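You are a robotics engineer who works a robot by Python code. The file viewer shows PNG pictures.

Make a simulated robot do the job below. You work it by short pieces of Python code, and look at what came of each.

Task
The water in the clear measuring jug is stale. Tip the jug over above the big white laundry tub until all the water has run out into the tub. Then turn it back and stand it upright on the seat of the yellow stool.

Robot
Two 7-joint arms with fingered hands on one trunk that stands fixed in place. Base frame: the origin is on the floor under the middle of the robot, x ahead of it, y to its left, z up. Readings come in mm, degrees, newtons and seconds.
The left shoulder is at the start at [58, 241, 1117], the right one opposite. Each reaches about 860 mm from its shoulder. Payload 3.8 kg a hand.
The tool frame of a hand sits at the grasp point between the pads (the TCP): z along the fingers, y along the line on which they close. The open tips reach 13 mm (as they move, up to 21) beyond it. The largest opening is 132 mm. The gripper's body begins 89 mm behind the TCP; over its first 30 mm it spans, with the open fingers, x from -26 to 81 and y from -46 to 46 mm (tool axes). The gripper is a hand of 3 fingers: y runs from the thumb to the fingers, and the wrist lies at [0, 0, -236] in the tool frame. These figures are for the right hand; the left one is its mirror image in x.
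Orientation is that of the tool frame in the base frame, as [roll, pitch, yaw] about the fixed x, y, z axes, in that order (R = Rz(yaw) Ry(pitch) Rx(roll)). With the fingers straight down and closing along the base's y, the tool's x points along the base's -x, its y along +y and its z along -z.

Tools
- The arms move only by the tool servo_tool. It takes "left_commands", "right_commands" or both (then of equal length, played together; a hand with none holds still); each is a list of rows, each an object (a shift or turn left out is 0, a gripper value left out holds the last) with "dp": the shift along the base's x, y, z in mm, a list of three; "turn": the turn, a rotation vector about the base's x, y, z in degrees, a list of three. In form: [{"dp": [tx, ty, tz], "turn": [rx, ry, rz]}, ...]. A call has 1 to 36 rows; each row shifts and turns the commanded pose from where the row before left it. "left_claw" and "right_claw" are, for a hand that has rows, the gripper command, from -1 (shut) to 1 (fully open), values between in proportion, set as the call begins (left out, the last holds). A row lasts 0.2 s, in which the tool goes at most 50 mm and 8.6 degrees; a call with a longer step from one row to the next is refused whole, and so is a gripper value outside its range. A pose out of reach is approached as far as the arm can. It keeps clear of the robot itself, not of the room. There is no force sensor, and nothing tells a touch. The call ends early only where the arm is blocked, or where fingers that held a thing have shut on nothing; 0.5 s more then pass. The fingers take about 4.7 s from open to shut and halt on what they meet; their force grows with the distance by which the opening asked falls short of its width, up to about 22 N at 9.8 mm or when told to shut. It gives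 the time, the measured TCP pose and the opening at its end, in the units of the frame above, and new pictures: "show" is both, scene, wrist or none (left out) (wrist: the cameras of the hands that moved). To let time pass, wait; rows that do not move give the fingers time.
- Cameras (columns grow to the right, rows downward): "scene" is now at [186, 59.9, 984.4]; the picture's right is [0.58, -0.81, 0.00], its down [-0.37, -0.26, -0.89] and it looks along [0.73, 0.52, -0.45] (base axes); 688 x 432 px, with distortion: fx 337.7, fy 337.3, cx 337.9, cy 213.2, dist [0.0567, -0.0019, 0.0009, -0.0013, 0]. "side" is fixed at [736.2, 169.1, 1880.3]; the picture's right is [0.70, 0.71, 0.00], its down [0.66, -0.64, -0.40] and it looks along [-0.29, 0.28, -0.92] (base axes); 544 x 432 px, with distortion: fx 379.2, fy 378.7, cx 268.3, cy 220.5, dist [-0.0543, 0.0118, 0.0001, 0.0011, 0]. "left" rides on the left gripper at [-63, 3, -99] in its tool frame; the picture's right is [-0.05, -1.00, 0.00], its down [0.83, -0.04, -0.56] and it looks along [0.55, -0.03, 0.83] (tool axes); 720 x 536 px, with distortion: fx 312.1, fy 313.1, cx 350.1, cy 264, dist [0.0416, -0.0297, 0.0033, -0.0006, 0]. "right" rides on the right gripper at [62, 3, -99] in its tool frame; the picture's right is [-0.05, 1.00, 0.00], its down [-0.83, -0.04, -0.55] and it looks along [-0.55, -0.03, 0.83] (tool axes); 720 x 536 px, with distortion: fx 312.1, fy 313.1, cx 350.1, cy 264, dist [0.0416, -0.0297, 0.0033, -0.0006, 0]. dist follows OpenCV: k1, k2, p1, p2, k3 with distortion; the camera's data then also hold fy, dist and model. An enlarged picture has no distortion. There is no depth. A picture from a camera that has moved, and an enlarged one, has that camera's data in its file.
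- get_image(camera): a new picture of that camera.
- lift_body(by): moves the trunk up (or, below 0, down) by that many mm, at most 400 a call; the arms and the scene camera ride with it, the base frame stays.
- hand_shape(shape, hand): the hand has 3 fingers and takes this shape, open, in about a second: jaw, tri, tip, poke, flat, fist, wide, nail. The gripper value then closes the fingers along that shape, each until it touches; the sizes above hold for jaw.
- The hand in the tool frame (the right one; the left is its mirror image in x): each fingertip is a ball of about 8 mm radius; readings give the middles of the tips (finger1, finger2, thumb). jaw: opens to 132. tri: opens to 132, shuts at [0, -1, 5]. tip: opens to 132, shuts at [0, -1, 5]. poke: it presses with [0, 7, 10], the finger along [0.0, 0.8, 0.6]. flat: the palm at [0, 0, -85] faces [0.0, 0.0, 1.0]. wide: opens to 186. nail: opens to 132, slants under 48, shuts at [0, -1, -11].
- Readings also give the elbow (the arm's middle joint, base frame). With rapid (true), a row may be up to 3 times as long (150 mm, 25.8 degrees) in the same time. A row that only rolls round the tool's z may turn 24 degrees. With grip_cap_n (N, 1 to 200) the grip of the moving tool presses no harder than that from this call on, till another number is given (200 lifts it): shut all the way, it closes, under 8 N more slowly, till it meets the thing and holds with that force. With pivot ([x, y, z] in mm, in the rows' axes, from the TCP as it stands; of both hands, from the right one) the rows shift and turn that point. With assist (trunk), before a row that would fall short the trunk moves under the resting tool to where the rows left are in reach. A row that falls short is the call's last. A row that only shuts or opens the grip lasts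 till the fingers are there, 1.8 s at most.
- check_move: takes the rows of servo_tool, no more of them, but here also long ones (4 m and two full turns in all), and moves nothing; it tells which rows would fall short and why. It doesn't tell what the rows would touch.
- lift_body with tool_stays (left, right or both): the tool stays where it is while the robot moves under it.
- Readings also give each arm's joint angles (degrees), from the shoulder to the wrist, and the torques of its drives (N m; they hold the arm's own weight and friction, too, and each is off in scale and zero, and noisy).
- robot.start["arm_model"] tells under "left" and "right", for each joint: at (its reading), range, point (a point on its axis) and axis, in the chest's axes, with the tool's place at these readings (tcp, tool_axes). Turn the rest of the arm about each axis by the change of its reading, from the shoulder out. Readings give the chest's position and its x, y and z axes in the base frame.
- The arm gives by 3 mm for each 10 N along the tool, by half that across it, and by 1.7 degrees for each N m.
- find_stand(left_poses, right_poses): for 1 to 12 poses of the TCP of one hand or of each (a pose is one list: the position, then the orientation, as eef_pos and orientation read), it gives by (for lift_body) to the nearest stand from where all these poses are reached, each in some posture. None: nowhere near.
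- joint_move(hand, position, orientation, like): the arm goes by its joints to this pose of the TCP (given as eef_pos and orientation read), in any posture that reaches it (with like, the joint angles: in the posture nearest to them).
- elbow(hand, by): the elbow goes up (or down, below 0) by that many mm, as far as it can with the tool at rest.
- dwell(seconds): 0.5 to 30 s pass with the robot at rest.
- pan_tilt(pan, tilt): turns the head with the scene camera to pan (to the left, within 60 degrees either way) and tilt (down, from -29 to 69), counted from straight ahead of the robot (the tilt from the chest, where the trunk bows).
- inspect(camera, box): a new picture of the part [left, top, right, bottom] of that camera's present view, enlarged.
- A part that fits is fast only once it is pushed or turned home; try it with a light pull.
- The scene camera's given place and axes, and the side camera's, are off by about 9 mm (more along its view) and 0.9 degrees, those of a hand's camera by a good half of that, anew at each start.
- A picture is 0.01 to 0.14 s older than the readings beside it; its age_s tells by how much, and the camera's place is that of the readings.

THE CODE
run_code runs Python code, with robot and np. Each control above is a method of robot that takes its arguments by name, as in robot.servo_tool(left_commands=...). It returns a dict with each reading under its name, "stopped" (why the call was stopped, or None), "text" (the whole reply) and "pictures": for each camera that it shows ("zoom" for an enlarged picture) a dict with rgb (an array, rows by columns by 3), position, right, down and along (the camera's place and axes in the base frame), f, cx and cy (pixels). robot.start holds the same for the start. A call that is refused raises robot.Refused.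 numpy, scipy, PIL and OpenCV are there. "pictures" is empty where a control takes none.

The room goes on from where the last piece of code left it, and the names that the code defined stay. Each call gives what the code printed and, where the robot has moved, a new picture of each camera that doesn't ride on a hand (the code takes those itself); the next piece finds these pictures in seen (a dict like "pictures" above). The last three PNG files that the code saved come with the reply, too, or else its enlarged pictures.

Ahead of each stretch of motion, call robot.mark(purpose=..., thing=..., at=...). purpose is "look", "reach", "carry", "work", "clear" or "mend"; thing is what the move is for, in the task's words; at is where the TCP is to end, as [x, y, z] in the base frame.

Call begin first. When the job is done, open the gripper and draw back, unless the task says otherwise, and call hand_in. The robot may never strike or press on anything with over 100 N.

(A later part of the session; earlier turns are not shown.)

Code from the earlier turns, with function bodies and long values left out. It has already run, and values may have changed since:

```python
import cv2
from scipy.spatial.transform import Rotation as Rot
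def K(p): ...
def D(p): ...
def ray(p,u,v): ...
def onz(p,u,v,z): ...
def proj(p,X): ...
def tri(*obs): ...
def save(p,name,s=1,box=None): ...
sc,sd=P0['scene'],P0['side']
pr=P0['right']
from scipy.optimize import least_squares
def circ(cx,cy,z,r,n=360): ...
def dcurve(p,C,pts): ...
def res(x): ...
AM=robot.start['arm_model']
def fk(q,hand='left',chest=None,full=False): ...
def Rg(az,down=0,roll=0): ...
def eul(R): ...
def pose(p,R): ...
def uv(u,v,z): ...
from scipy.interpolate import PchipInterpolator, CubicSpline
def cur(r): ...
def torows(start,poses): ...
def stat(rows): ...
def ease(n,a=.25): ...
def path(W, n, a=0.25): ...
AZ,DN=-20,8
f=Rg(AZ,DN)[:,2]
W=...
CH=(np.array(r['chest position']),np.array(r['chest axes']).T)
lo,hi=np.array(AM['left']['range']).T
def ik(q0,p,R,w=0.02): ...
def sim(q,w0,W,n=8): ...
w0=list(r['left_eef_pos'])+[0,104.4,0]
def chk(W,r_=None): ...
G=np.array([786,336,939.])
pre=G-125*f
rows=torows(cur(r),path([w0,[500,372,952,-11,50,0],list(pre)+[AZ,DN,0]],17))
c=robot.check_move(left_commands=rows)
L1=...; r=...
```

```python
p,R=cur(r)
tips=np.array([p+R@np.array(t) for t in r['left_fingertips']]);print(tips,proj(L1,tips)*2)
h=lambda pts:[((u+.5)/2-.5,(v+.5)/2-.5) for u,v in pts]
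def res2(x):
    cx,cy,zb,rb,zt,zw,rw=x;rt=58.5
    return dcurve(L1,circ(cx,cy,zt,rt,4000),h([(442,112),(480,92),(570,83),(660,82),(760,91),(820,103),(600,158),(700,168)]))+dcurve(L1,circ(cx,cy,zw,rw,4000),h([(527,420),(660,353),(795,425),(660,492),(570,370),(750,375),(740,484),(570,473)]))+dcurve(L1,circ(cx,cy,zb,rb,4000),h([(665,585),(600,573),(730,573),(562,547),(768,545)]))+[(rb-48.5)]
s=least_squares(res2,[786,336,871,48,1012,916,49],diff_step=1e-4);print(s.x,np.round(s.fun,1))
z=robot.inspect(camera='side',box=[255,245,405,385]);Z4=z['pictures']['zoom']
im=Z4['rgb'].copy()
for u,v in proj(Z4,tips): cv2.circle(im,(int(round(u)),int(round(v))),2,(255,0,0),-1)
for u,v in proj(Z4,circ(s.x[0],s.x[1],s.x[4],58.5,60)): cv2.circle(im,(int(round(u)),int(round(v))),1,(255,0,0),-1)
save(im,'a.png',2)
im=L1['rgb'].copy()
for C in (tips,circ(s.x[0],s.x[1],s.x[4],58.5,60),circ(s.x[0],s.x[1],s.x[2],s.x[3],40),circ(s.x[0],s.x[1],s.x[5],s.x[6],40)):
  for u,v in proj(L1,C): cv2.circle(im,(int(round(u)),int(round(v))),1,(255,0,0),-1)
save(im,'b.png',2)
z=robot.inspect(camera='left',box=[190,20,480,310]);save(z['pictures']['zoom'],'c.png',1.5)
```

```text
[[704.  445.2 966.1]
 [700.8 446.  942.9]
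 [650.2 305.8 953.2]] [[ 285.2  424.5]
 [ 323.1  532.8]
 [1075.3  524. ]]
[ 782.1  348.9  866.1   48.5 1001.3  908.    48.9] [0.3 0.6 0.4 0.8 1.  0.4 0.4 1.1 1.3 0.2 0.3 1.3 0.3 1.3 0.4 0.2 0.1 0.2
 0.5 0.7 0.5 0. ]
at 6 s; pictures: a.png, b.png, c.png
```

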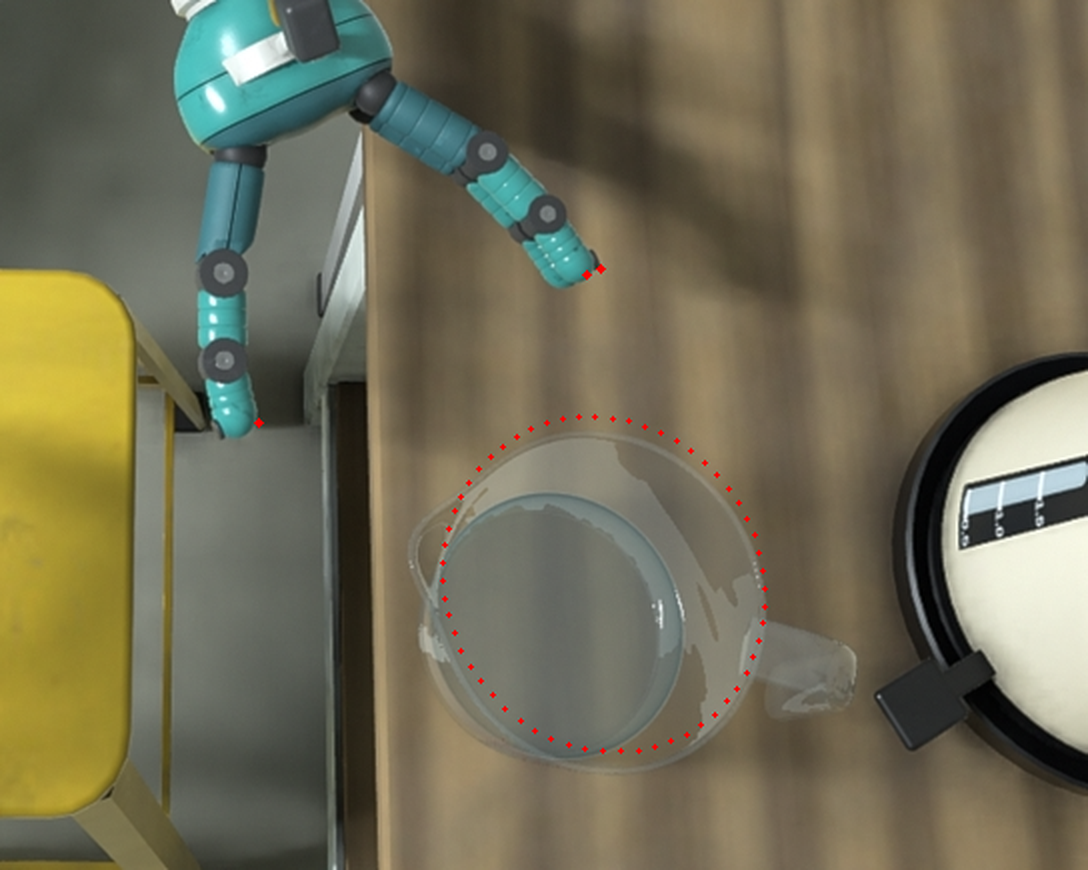

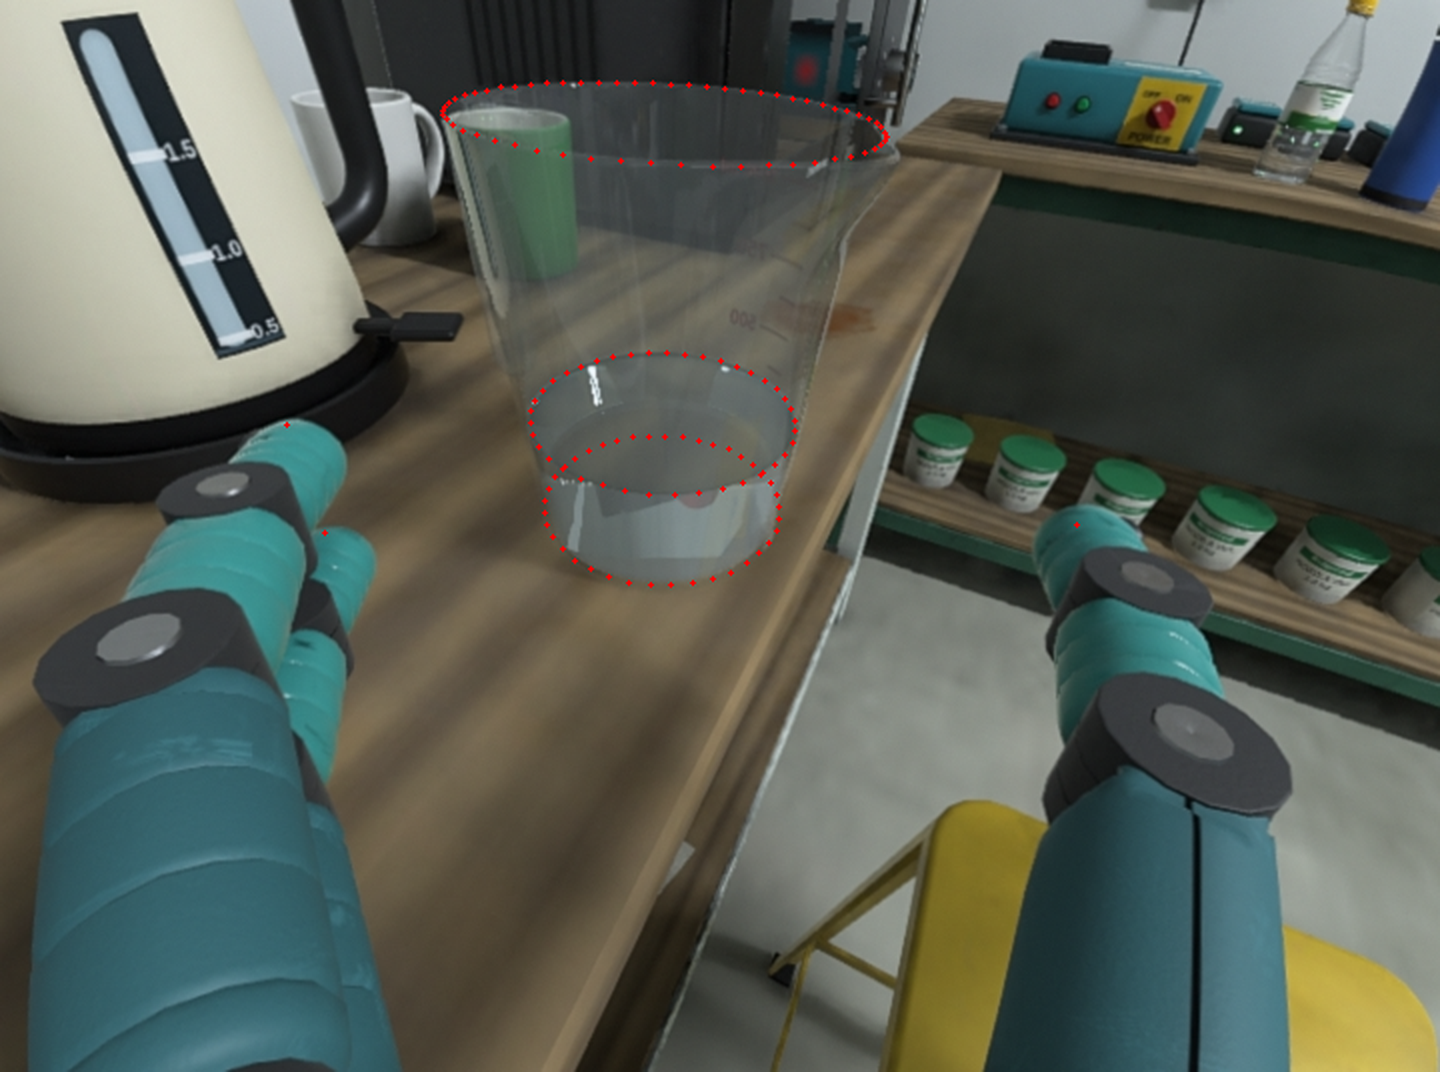

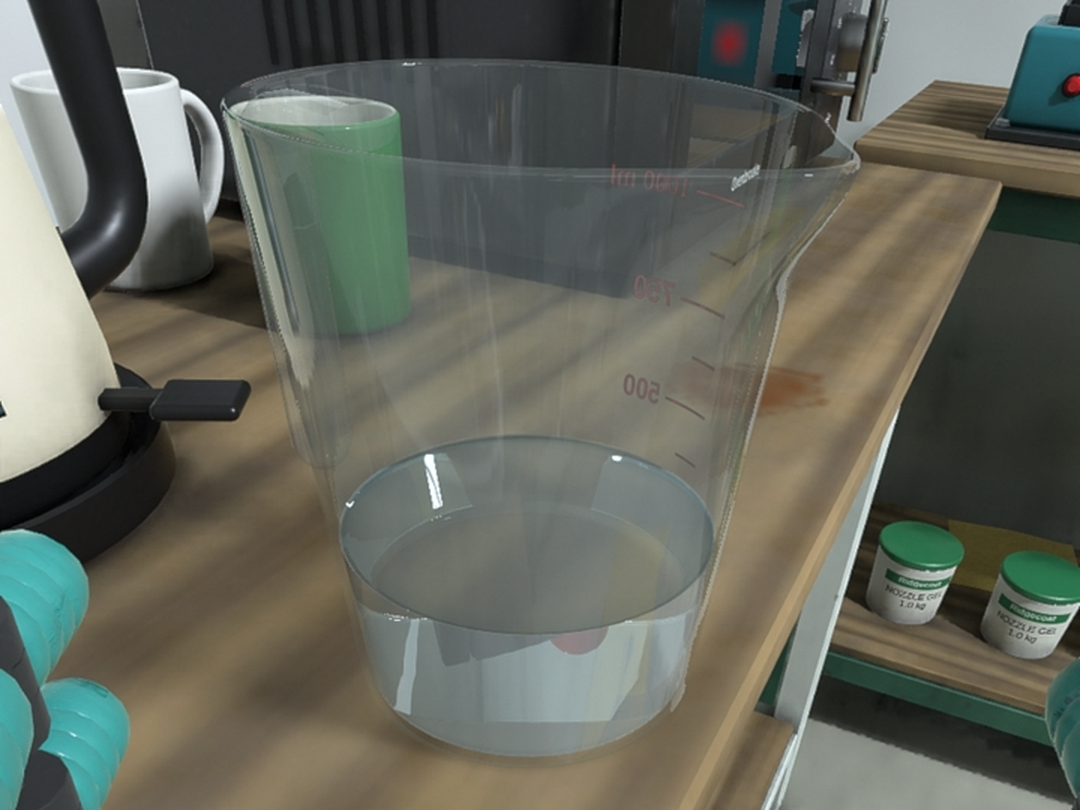

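```python
G=np.array([793.5,345.5,938.])
cmd=(pre.copy(),Rg(AZ,DN))
P=path([list(pre)+[AZ,DN,0],list(G-65*f)+[AZ,DN,0],list(G)+[AZ,DN,0]],10,a=.35)
rows=torows(cur(r),P);stat(rows)
robot.mark(purpose='reach',thing='clear measuring jug',at=[float(x) for x in G])
r=robot.servo_tool(left_commands=rows,show='wrist');print(r['stopped'],r['left_eef_pos'],r['left_orientation'])
cmd=P[-1]
L2=r['pictures']['left'];save(L2,'a.png',1.5)
z=robot.inspect(camera='side',box=[255,255,405,395]);save(z['pictures']['zoom'],'b.png',2)
```

```text
10 rows; max 18.8 0.2
None [792.7, 346.2, 937.4] [-179.9, 81.8, 159.9]
at 9 s; pictures: scene, side, a.png, b.png
```

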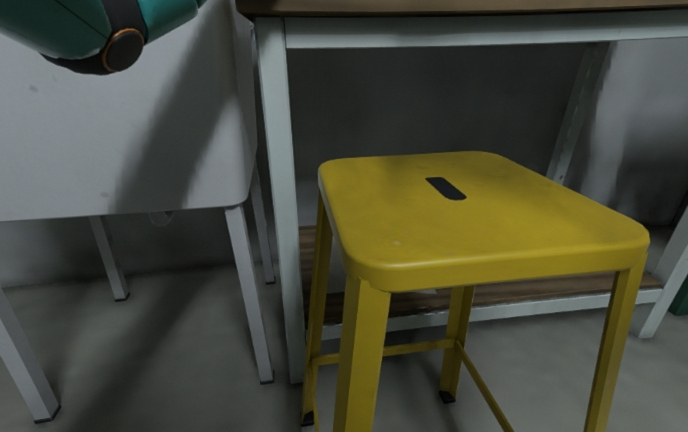

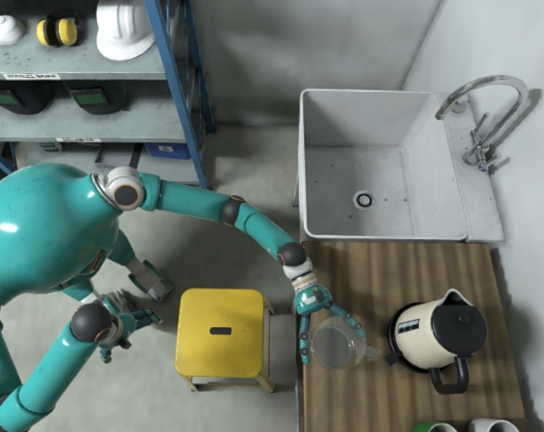

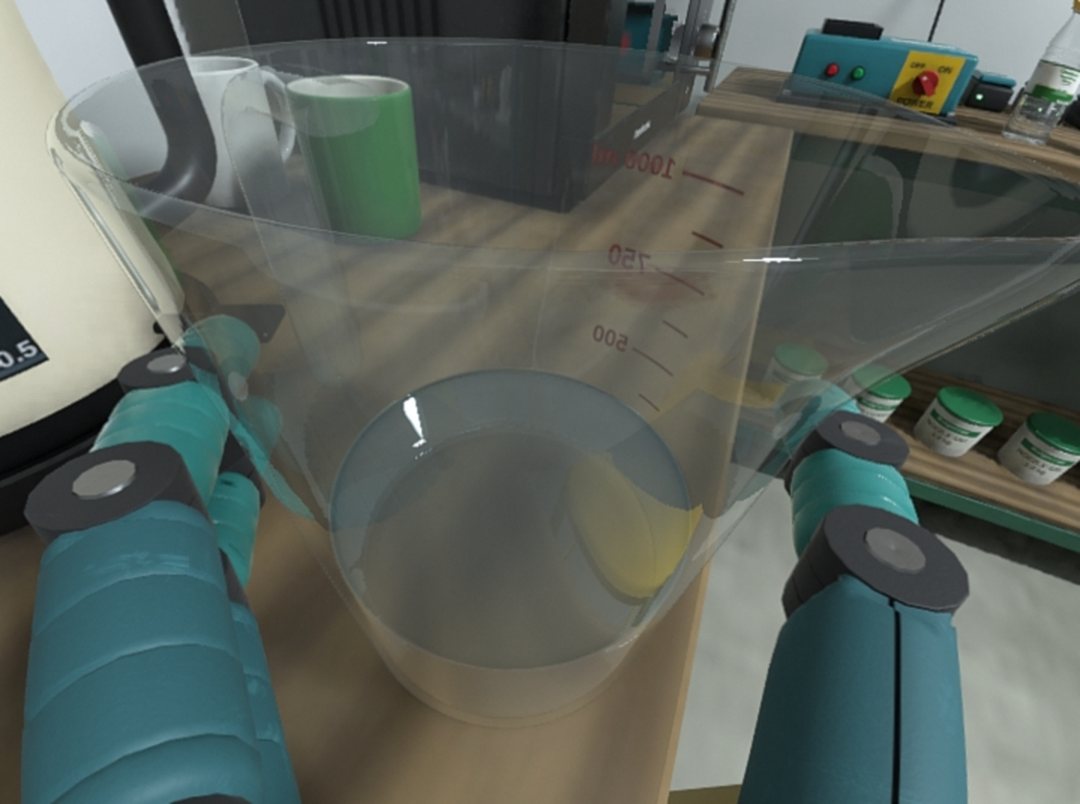

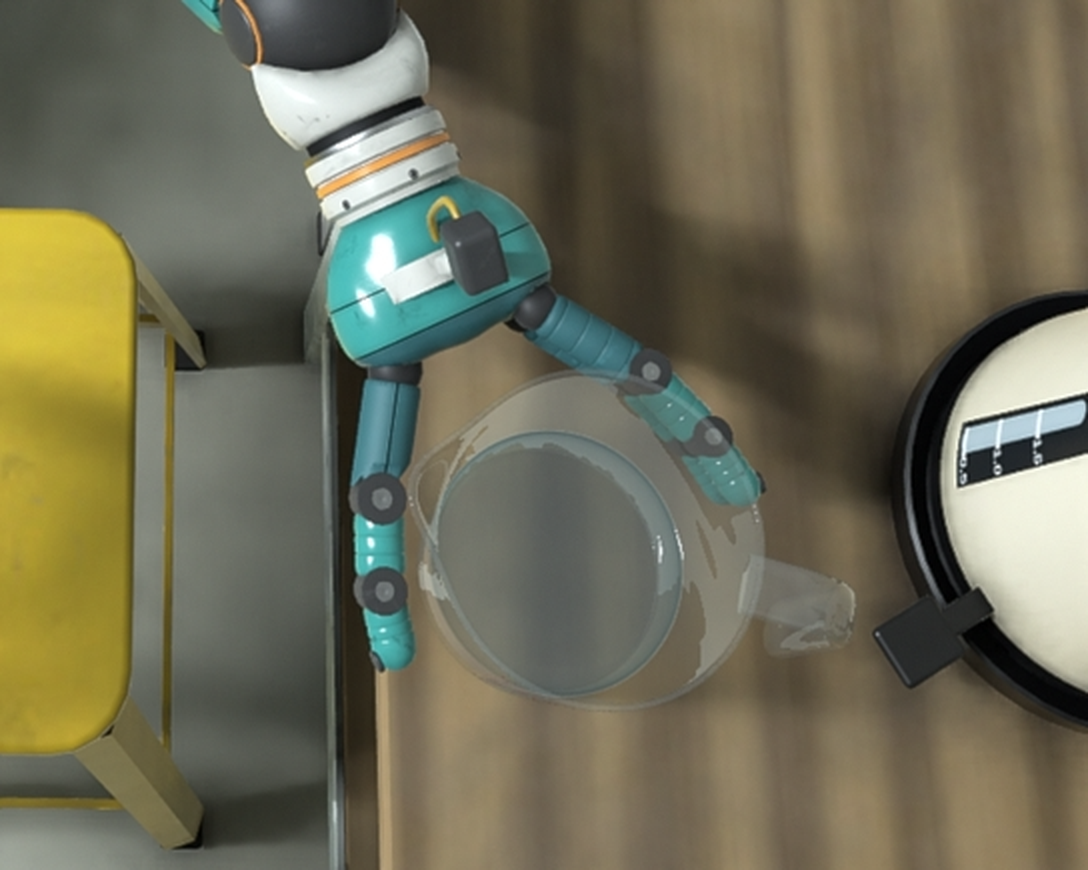

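```python
r=robot.servo_tool(left_commands=[{}],left_claw=-1,show='wrist');print(r['text'])
L3=r['pictures']['left'];save(L3,'a.png',1.5)
z=robot.inspect(camera='side',box=[255,255,405,395]);save(z['pictures']['zoom'],'b.png',2)
```

```text
t: 11.0
left_eef_pos: [792.5, 345.9, 937.6]
left_orientation: [-179.9, 81.7, 160.0]
left_grip_width: 107.8
left_shape: jaw
left_fingertips: [[-12.3, 61.8, 6.0], [11.5, 60.6, 5.8], [0.1, -58.6, 4.1]]
left_joint angles: [73.2, 55.8, 4.9, 82.5, -115.3, 44.3, -102.8]
left_joint torques: [17.14, 11.18, 5.11, 5.2, -0.01, -0.75, 0.04]
left_elbow: [318.1, 444.7, 816.0]
right_eef_pos: [438.6, 7.5, 927.0]
right_orientation: [180.0, -0.1, 179.9]
right_grip_width: 131.9
right_shape: jaw
right_fingertips: [[12.2, 73.7, 4.4], [-12.0, 74.5, 5.4], [0.3, -75.4, 4.2]]
right_joint angles: [131.4, 38.4, -51.3, 97.4, 104.2, -115.3, 3.4]
right_joint torques: [15.68, 3.71, 4.8, -0.49, 0.08, -0.03, -0.05]
right_elbow: [425.0, -259.6, 1030.0]
left joints allow a turn about the tool's z of: [80.0, -320.0]
trunk travel left (down, up): [-251.0, 230.0]
chest position: [62.8, -1.0, 957.7]
chest axes: [[0.8171, 0.0, -0.5765], [0.0, 1.0, 0.0], [0.5765, 0.0, 0.8171]]
head pan, tilt: [35.5, 26.7]
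at 11 s; pictures: scene, side, a.png, b.png
```

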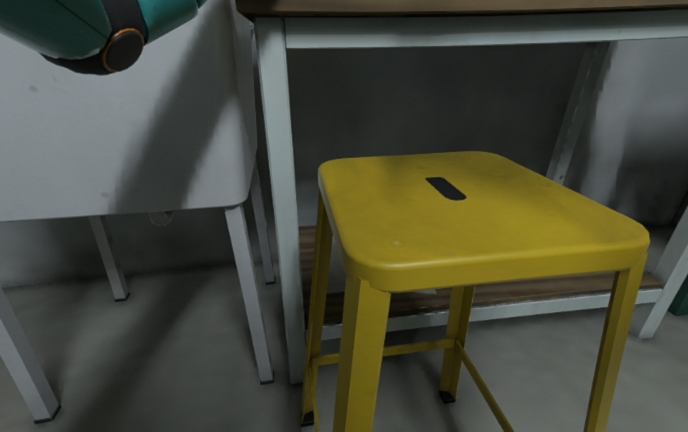

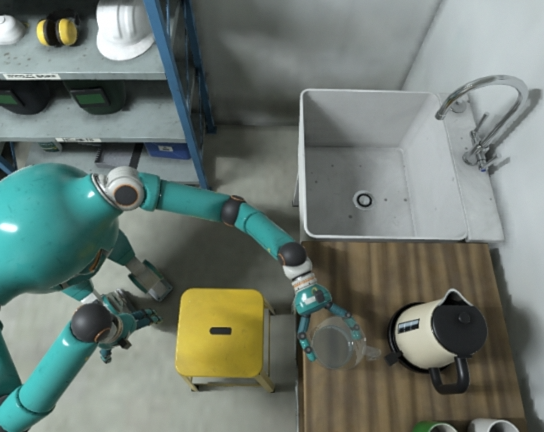

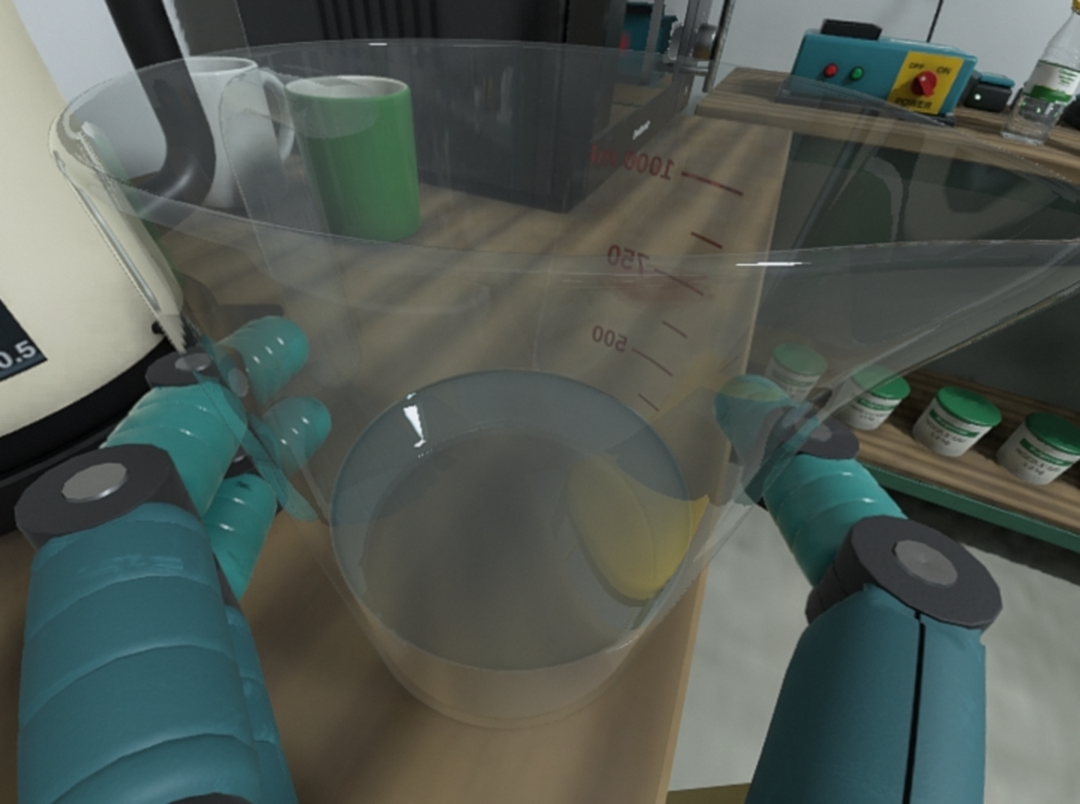

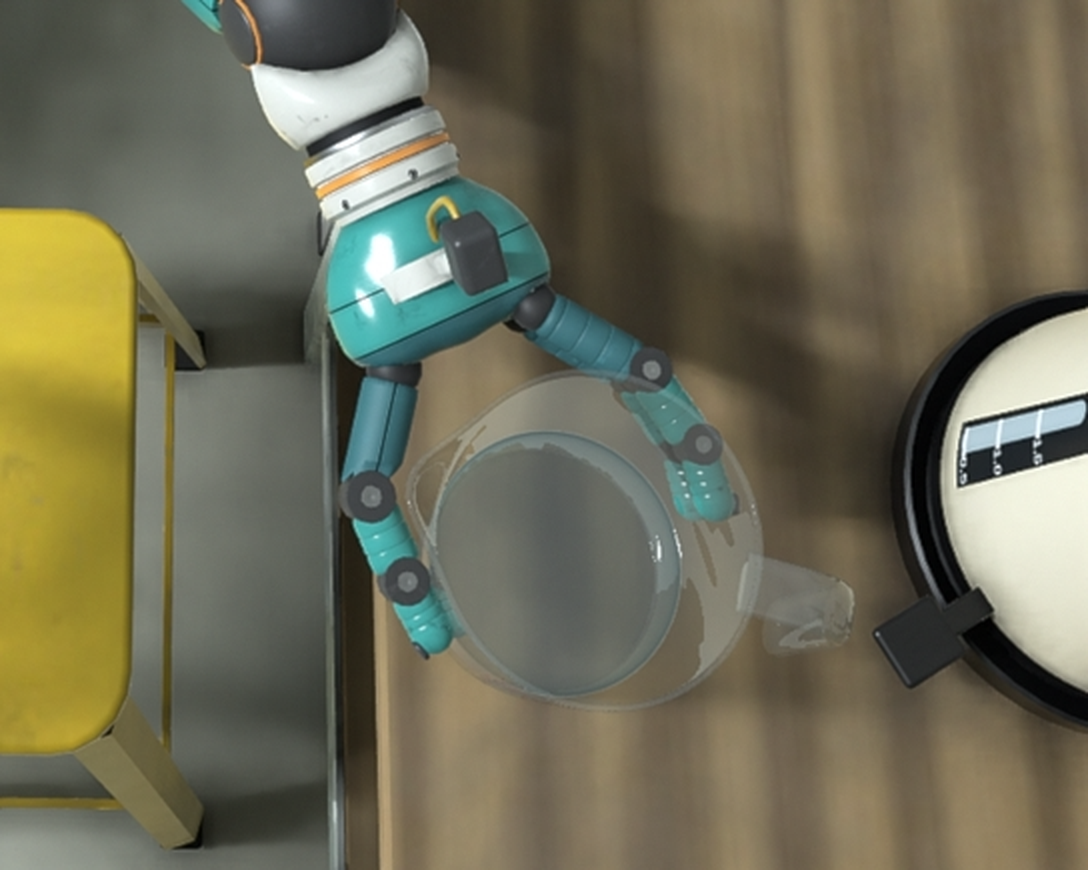

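```python
Gp,GR=cur(r)
spout_t=GR.T@(np.array([733,311,1007.])-Gp); up_t=GR.T@np.array([0,0,1.])
def touv(p): return np.array([(p[0]+p[1])/2**.5,(p[1]-p[0])/2**.5,p[2]])
def Rpour(az,th,rel=250):
    a=np.radians(az+rel);s=np.array([np.cos(a),np.sin(a),0]);ax=np.cross([0,0,1],s)
    return Rot.from_rotvec(ax*np.radians(th)).as_matrix()@Rg(az,DN)
def simP(q,P,every=1):
    q=np.array(q,float)
    for i,(p,R) in enumerate(P):
        q,e=ik(q,p,R)
        if i%every==every-1 or i==len(P)-1:
            pts=fk(q,chest=CH,full=True)[2];print(q.round(),round(e,1),'tcp',touv(p).round(),'el',touv(pts[3]).round(),'wr',touv(pts[5]).round(),'lip',touv(p+R@spout_t).round())
    return q
def chkP(P): return robot.check_move(left_commands=torows(cur(r),P))['text'].split('\n')[0]
for PA in (45,58):
  for rel in (250,260,270):
    T=uv(915,310,1035)
    Wc=[list(G)+[AZ,DN,0],[788,343,975,AZ,DN,0],[755,385,1015,-10,DN,0],[625,615,1030,22,DN,0],list(T)+[PA,DN,0]]
    P=[(w[:3],Rg(*w[3:])) for w in Wc[1:]]+[(T,Rpour(PA,th,rel)) for th in (30,60,90,105,120,90,45,0)]
    Wb=[[570,560,1000,10,DN,0],[560,300,900,-35,DN,0],[528,172,733,-48,DN,0]]
    print(PA,rel,chkP(P+[(w[:3],Rg(*w[3:])) for w in Wb]))
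PA=50;Wc[-1][3]=PA
q=simP(r['left_joint angles'],path(Wc,24),4)
q=simP(q,[(T,Rpour(PA,th)) for th in range(5,125,5)],4)
```

```text
45 250 every row is in reach
45 260 every row is in reach
45 270 every row is in reach
58 250 left hand would fall short: row 5, 6, 7, 8, 9, 10, 11, 12 (row 5: joint 5 at its end (1 is at the shoulder); short by 0.0 mm and 10.0 degrees; another posture of the arm reaches the last pose; with assist the robot looks for a place from which the rows are in reach)
58 260 left hand would fall short: row 6, 7, 8, 9, 10, 11, 12 (row 6: joint 5 at its end (1 is at the shoulder); short by 0.0 mm and 28.0 degrees; another posture of the arm reaches the last pose; with assist the robot looks for a place from which the rows are in reach)
58 270 left hand would fall short: row 8, 9, 10 (row 8: joint 5 at its end (1 is at the shoulder); short by 1.0 mm and 12.0 degrees; another posture of the arm reaches the last pose; with assist the robot looks for a place from which the rows are in reach)
[  77.   59.    5.   85. -118.   49.  -97.] 0.0 tcp [ 799. -308.  988.] el [547.  90. 841.] wr [ 696.  -98. 1021.] lip [ 732. -291. 1057.]
[  66.   65.   19.  100. -138.   60.  -75.] 0.0 tcp [ 828. -177. 1024.] el [541. 152. 839.] wr [ 656.  -18. 1056.] lip [ 759. -186. 1093.]
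[  53.   67.   36.  101. -145.   65.  -73.] 0.0 tcp [ 871.  -31. 1029.] el [524. 204. 832.] wr [ 660.   70. 1062.] lip [ 808.  -60. 1099.]
[  44.   67.   52.   98. -150.   67.  -76.] 0.0 tcp [ 898.  113. 1033.] el [507. 238. 827.] wr [ 668.  158. 1066.] lip [ 844.   69. 1102.]
[  38.   68.   66.   89. -153.   65.  -83.] 0.0 tcp [ 912.  256. 1035.] el [495. 264. 832.] wr [ 678.  251. 1068.] lip [ 869.  202. 1104.]
[  36.   70.   71.   84. -154.   63.  -87.] 0.0 tcp [ 915.  310. 1035.] el [491. 274. 838.] wr [ 682.  290. 1068.] lip [ 876.  253. 1104.]
[  29.   67.   70.   87. -156.   53.  -98.] 0.0 tcp [ 915.  310. 1035.] el [473. 291. 823.] wr [ 680.  283. 1039.] lip [ 870.  234. 1078.]
[  22.   65.   68.   88. -158.   40. -108.] 0.0 tcp [ 915.  310. 1035.] el [452. 312. 818.] wr [ 681.  287. 1009.] lip [ 868.  225. 1046.]
[  13.   65.   67.   86. -161.   26. -117.] 0.0 tcp [ 915.  310. 1035.] el [433. 335. 825.] wr [685. 301. 982.] lip [ 868.  227. 1013.]
[   6.   66.   65.   82. -164.   12. -126.] 0.0 tcp [ 915.  310. 1035.] el [419. 354. 840.] wr [691. 322. 962.] lip [872. 239. 983.]
[  -0.   68.   64.   76. -164.   -2. -138.] 0.0 tcp [ 915.  310. 1035.] el [413. 366. 861.] wr [698. 349. 950.] lip [878. 261. 959.]
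[  -8.   72.   63.   68. -164.  -15. -150.] 0.0 tcp [ 915.  310. 1035.] el [412. 375. 891.] wr [706. 378. 949.] lip [885. 290. 944.]
at 11 s; pictures: scene, side
```

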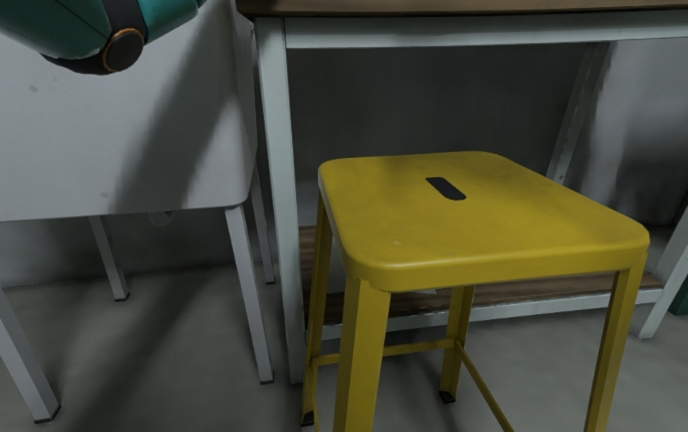

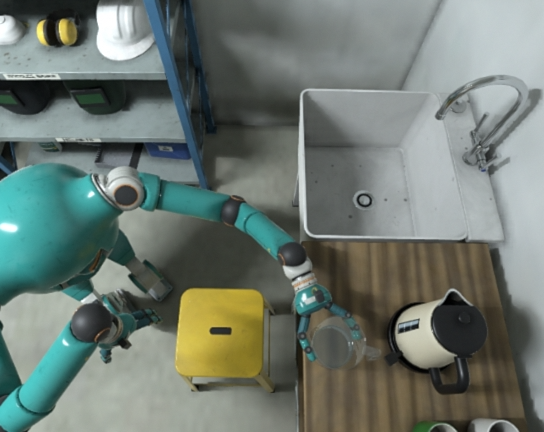

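```python
for PA,rel,T in ((38,252,uv(930,300,1030)),(32,252,uv(930,300,1030)),(38,255,uv(930,320,1025))):
    Wc=[list(G)+[AZ,DN,0],list(uv(800,-314,972))+[AZ,DN,0],list(uv(800,-240,1008))+[-13,DN,0],list(uv(850,20,1025))+[14,DN,0],list(T)+[PA,DN,0]]
    P=[(w[:3],Rg(*w[3:])) for w in Wc[1:]]+[(T,Rpour(PA,th,rel)) for th in (30,60,90,105,130,90,45,0)]
    print(PA,rel,chkP(P+[(w[:3],Rg(*w[3:])) for w in Wb]))
    q=simP(r['left_joint angles'],path(Wc,24),24)
    q=simP(q,[(T,Rpour(PA,th,rel)) for th in range(5,125,5)],6)
print(touv(G))
```

```text
38 252 every row is in reach
[  34.   72.   74.   75. -135.   59. -101.] 0.0 tcp [ 930.  300. 1030.] el [490. 284. 853.] wr [ 698.  329. 1063.] lip [ 880.  253. 1099.]
[  26.   68.   72.   79. -133.   43. -125.] 0.0 tcp [ 930.  300. 1030.] el [467. 302. 830.] wr [ 695.  322. 1022.] lip [ 869.  229. 1058.]
[  13.   68.   69.   77. -118.   21. -155.] 0.0 tcp [ 930.  300. 1030.] el [439. 337. 840.] wr [701. 335. 984.] lip [ 868.  227. 1009.]
[ -26.   80.   59.   67. -114.  -19. -152.] 0.0 tcp [ 930.  300. 1030.] el [416. 379. 956.] wr [714. 364. 958.] lip [878. 248. 966.]
[ -29.   87.   51.   52. -127.  -38. -158.] 0.0 tcp [ 930.  300. 1030.] el [436. 361. 976.] wr [732. 401. 951.] lip [895. 286. 940.]
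32 252 every row is in reach
[  34.   74.   77.   70. -126.   61. -111.] 0.0 tcp [ 930.  300. 1030.] el [491. 287. 862.] wr [ 702.  353. 1063.] lip [ 875.  258. 1099.]
[  29.   68.   76.   75. -122.   46. -139.] 0.0 tcp [ 930.  300. 1030.] el [473. 295. 832.] wr [ 699.  347. 1022.] lip [ 862.  236. 1058.]
[   2.   71.   68.   73.  -90.   16. -172.] 5.5 tcp [ 930.  300. 1030.] el [427. 359. 871.] wr [703. 354. 986.] lip [ 861.  234. 1009.]
[ -37.   86.   57.   59. -116.  -32. -137.] 0.0 tcp [ 930.  300. 1030.] el [425. 369. 988.] wr [722. 386. 958.] lip [872. 254. 966.]
[ -28.   93.   40.   40. -125.  -51. -148.] 0.0 tcp [ 930.  300. 1030.] el [457. 340. 983.] wr [743. 421. 951.] lip [894. 289. 940.]
38 255 every row is in reach
[  33.   72.   77.   72. -133.   59. -105.] 0.0 tcp [ 930.  320. 1025.] el [487. 289. 854.] wr [ 698.  349. 1058.] lip [ 880.  273. 1094.]
[  25.   68.   75.   77. -131.   44. -129.] 0.0 tcp [ 930.  320. 1025.] el [466. 305. 834.] wr [ 695.  341. 1023.] lip [ 870.  248. 1053.]
[  15.   67.   72.   75. -118.   27. -160.] 0.0 tcp [ 930.  320. 1025.] el [442. 332. 836.] wr [698. 350. 989.] lip [ 869.  246. 1005.]
[ -29.   80.   62.   67. -111.  -16. -154.] 0.0 tcp [ 930.  320. 1025.] el [409. 383. 962.] wr [708. 374. 964.] lip [877. 267. 962.]
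[ -34.   85.   55.   56. -125.  -33. -161.] 0.0 tcp [ 930.  320. 1025.] el [425. 370. 981.] wr [721. 406. 956.] lip [892. 304. 936.]
[ 805.4 -316.8  938. ]
at 11 s; pictures: scene, side
```

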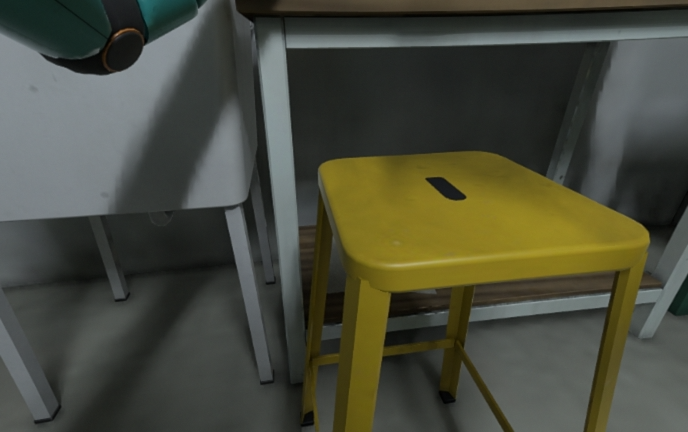

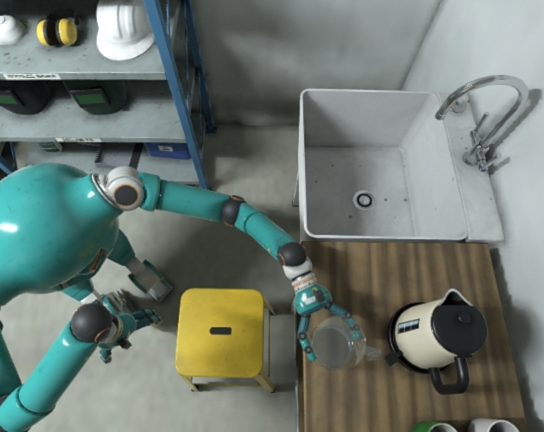

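```python
PA,REL,T=44,254,uv(920,310,1025)
wl=list(uv(798,-305,985))+[AZ,DN,0]
P=path([list(G)+[AZ,DN,0],list(uv(804,-316,958))+[AZ,DN,0],wl],6,a=.4)
rows=torows(cmd,P);stat(rows)
robot.mark(purpose='carry',thing='clear measuring jug',at=[float(x) for x in T])
r=robot.servo_tool(left_commands=rows,show='wrist');print(r['text']);cmd=P[-1]
L4=r['pictures']['left'];save(L4,'a.png',1.5);print(cmd[0])
```

```text
6 rows; max 12.8 0.0
t: 12.7
left_eef_pos: [779.9, 348.8, 985.2]
left_orientation: [-179.2, 81.6, 160.6]
left_grip_width: 107.5
left_shape: jaw
left_fingertips: [[-12.3, 61.8, 6.0], [11.5, 60.6, 5.8], [0.1, -58.6, 4.1]]
left_joint angles: [76.6, 58.7, 6.0, 84.6, -115.9, 49.7, -98.6]
left_joint torques: [20.93, 12.71, 7.19, 6.75, 0.21, -1.56, 0.02]
left_elbow: [321.8, 455.2, 839.4]
right_eef_pos: [439.0, 7.7, 926.9]
right_orientation: [180.0, -0.2, 179.9]
right_grip_width: 131.9
right_shape: jaw
right_fingertips: [[12.2, 73.7, 4.4], [-12.0, 74.5, 5.4], [0.3, -75.4, 4.2]]
right_joint angles: [131.5, 38.3, -51.3, 97.3, 104.3, -115.3, 3.4]
right_joint torques: [15.65, 3.73, 4.75, -0.43, 0.08, -0.03, -0.07]
right_elbow: [425.0, -259.6, 1030.0]
left joints allow a turn about the tool's z of: [80.0, -310.0]
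trunk travel left (down, up): [-251.0, 230.0]
chest position: [63.1, -0.4, 956.9]
chest axes: [[0.8164, -0.0001, -0.5775], [0.0, 1.0, -0.0002], [0.5775, 0.0002, 0.8164]]
head pan, tilt: [35.5, 26.7]
[779.9 348.6 985. ]
at 13 s; pictures: scene, side, a.png
```

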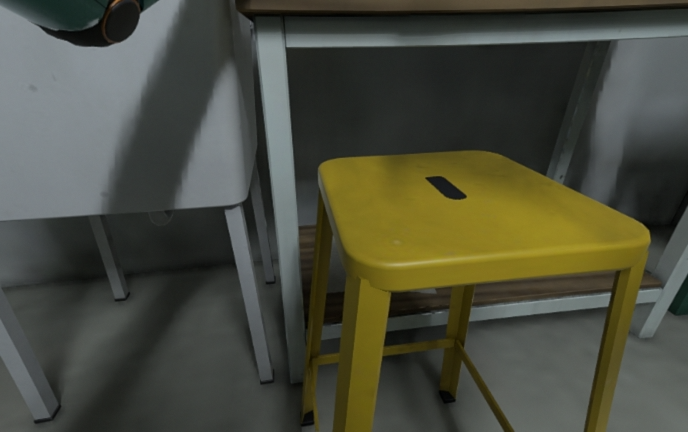

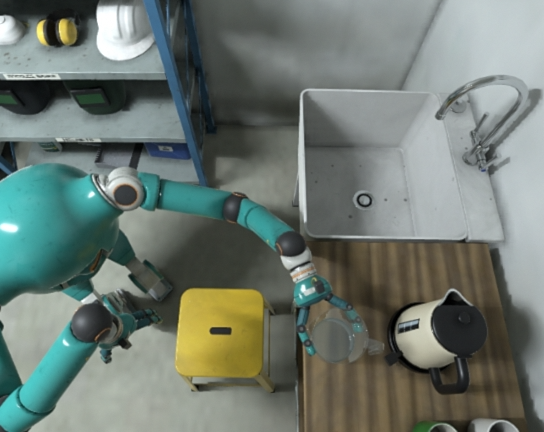

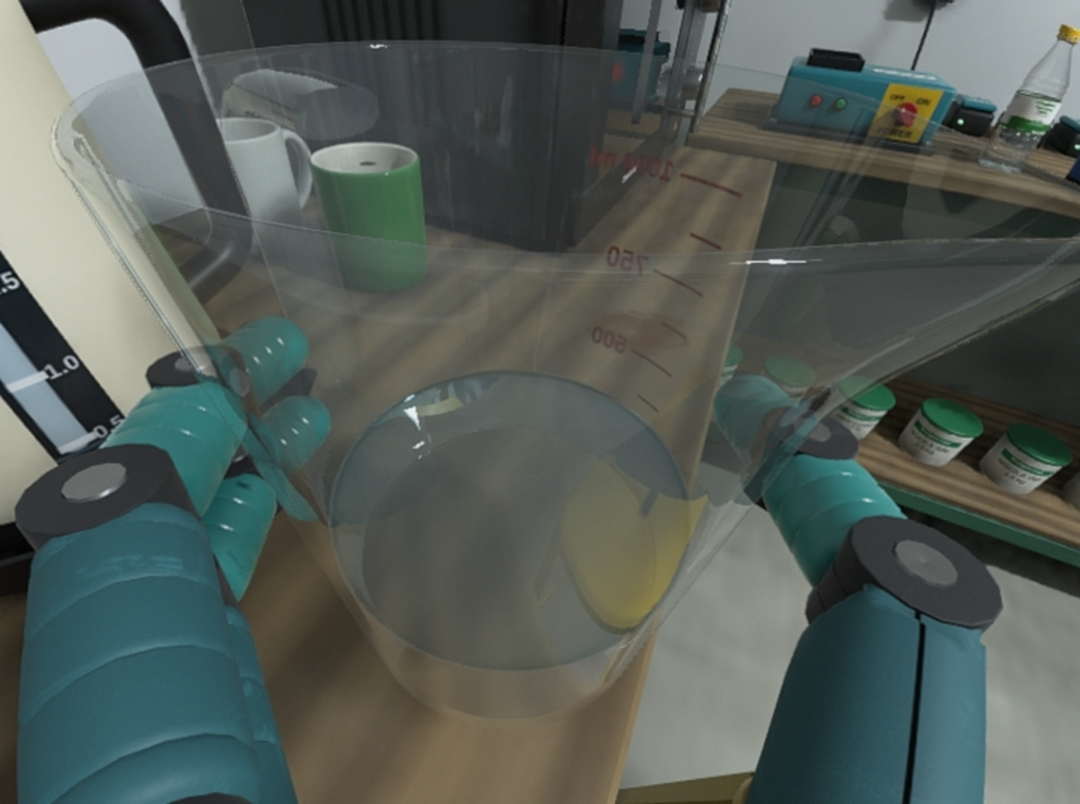

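```python
Wc=[wl,list(uv(800,-170,1003))+[-6,DN,0],list(uv(845,50,1018))+[17,DN,0],list(T)+[PA,DN,0]]
P=path(Wc,22,a=.28);rows=torows(cmd,P);stat(rows)
t=chkP(P+[(T,Rpour(PA,th,REL)) for th in (30,60,90,105,125,90,45,0)]+[(w[:3],Rg(*w[3:])) for w in Wb]);print(t)
if 'every row' in t:
    r=robot.servo_tool(left_commands=rows,show='wrist');print(r['text']);cmd=P[-1]
    L5=r['pictures']['left'];save(L5,'a.png',1.5);print(cmd[0])
    z=robot.inspect(camera='side',box=[250,60,510,265]);save(z['pictures']['zoom'],'b.png',2)
```

```text
22 rows; max 38.5 3.9
every row is in reach
t: 18.2
left_eef_pos: [430.6, 869.7, 1024.4]
left_orientation: [-177.5, 81.9, -133.7]
left_grip_width: 107.4
left_shape: jaw
left_fingertips: [[-12.3, 61.8, 6.0], [11.5, 60.6, 5.8], [0.1, -58.6, 4.1]]
left_joint angles: [30.7, 69.9, 74.1, 81.4, -142.6, 59.8, -91.9]
left_joint torques: [3.69, 20.69, 4.05, 8.09, -0.09, -1.61, 0.05]
left_elbow: [139.4, 544.1, 840.2]
right_eef_pos: [438.9, 7.9, 926.8]
right_orientation: [180.0, -0.2, 179.9]
right_grip_width: 131.9
right_shape: jaw
right_fingertips: [[12.2, 73.7, 4.4], [-12.0, 74.5, 5.4], [0.3, -75.4, 4.2]]
right_joint angles: [131.4, 38.3, -51.3, 97.4, 104.3, -115.3, 3.4]
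right_joint torques: [15.78, 3.6, 4.77, -0.42, 0.09, -0.08, 0.03]
right_elbow: [425.0, -259.6, 1030.0]
left joints allow a turn about the tool's z of: [150.0, -290.0]
trunk travel left (down, up): [-251.0, 230.0]
chest position: [62.8, -0.2, 957.2]
chest axes: [[0.8167, -0.0003, -0.577], [0.0, 1.0, -0.0004], [0.577, 0.0004, 0.8167]]
head pan, tilt: [35.5, 26.7]
[ 431.3  869.7 1025. ]
at 18 s; pictures: scene, side, a.png, b.png
```

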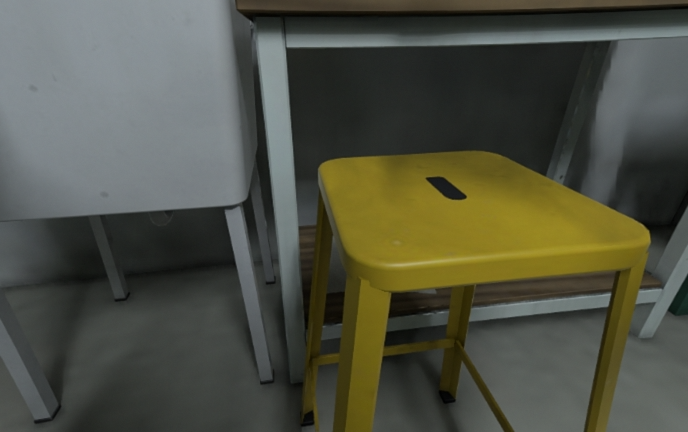

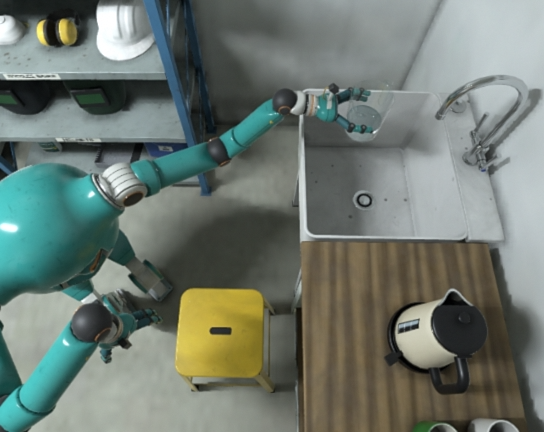

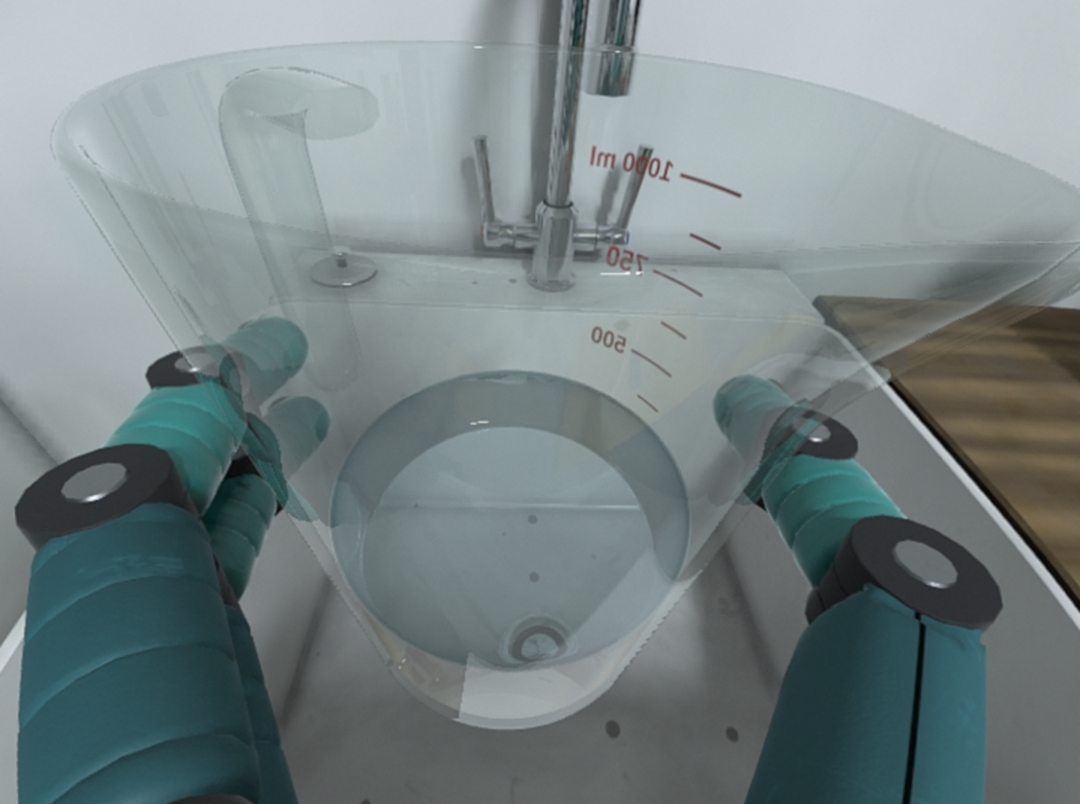

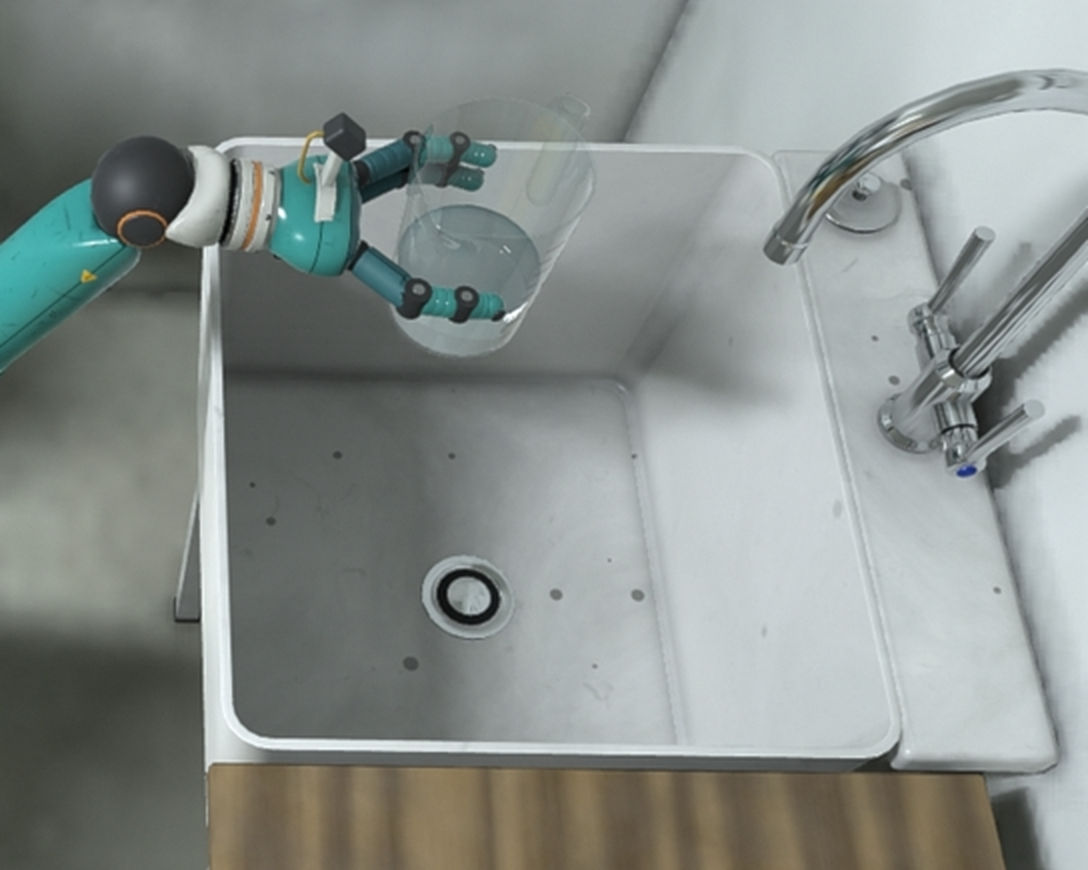

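```python
print('tap',touv(tri((L5,607/1.5,93/1.5),(sd,439.5,118))[0]),'drain',touv(tri((L5,537/1.5,643/1.5),(sd,364.5,200))[0]))
st=[1.5,3.5,5.5,6.5,7,7,7,6,5,4,3]+[2.4]*16+[3,4,5,5,4.5,2.8,1.3]
th=np.cumsum(st);print(th[-1])
T2=uv(932,310,1025)
P=[(T+(T2-T)*min(1,a/60),Rpour(PA,a,REL)) for a in th];rows=torows(cmd,P);stat(rows)
t=robot.check_move(left_commands=rows)['text'];print(t)
if 'every row' in t:
    robot.mark(purpose='work',thing='clear measuring jug',at=[float(x) for x in T2])
    r=robot.servo_tool(left_commands=rows,show='wrist');print(r['text']);cmd=P[-1]
    L6=r['pictures']['left'];save(L6,'a.png',1.5);print(cmd[0],eul(cmd[1]))
    z=robot.inspect(camera='side',box=[250,60,510,265]);save(z['pictures']['zoom'],'b.png',2)
```

```text
tap [1098.9  268.2 1058.9] drain [1019.3  266.8  565.8]
120.00000000000006
34 rows; max 1.4 7.0
every row is in reach
left fingertips at the last pose, as now bent (base frame): [[449.0, 837.0, 1072.0], [436.0, 855.0, 1083.0], [444.0, 912.0, 977.0]]
t: 25.4
left_eef_pos: [437.8, 877.4, 1024.8]
left_orientation: [69.9, -27.5, 126.9]
left_grip_width: 106.3
left_shape: jaw
left_fingertips: [[-12.0, 61.2, 6.4], [11.5, 60.2, 5.7], [0.4, -60.1, 5.2]]
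left_joint angles: [-13.8, 76.3, 60.9, 65.0, -151.3, -15.3, -155.9]
left_joint torques: [-0.97, 12.49, 8.09, 2.73, 0.2, -0.5, 0.18]
left_elbow: [30.7, 562.7, 916.8]
right_eef_pos: [438.8, 7.9, 926.9]
right_orientation: [180.0, -0.1, 179.9]
right_grip_width: 131.9
right_shape: jaw
right_fingertips: [[12.2, 73.7, 4.4], [-12.0, 74.5, 5.4], [0.3, -75.4, 4.2]]
right_joint angles: [131.8, 38.3, -51.2, 97.1, 104.4, -115.5, 3.5]
right_joint torques: [15.54, 3.71, 4.75, -0.1, 0.02, -0.02, 0.03]
right_elbow: [427.4, -259.7, 1029.9]
left joints allow a turn about the tool's z of: [20.0, -350.0]
trunk travel left (down, up): [-251.0, 230.0]
chest position: [64.5, 0.9, 956.1]
chest axes: [[0.8157, 0.0, -0.5785], [0.0, 1.0, 0.0], [0.5785, 0.0, 0.8157]]
head pan, tilt: [35.5, 26.7]
[ 439.8  878.2 1025. ] [ 69.8 -27.5 126.7]
at 26 s; pictures: scene, side, a.png, b.png
```

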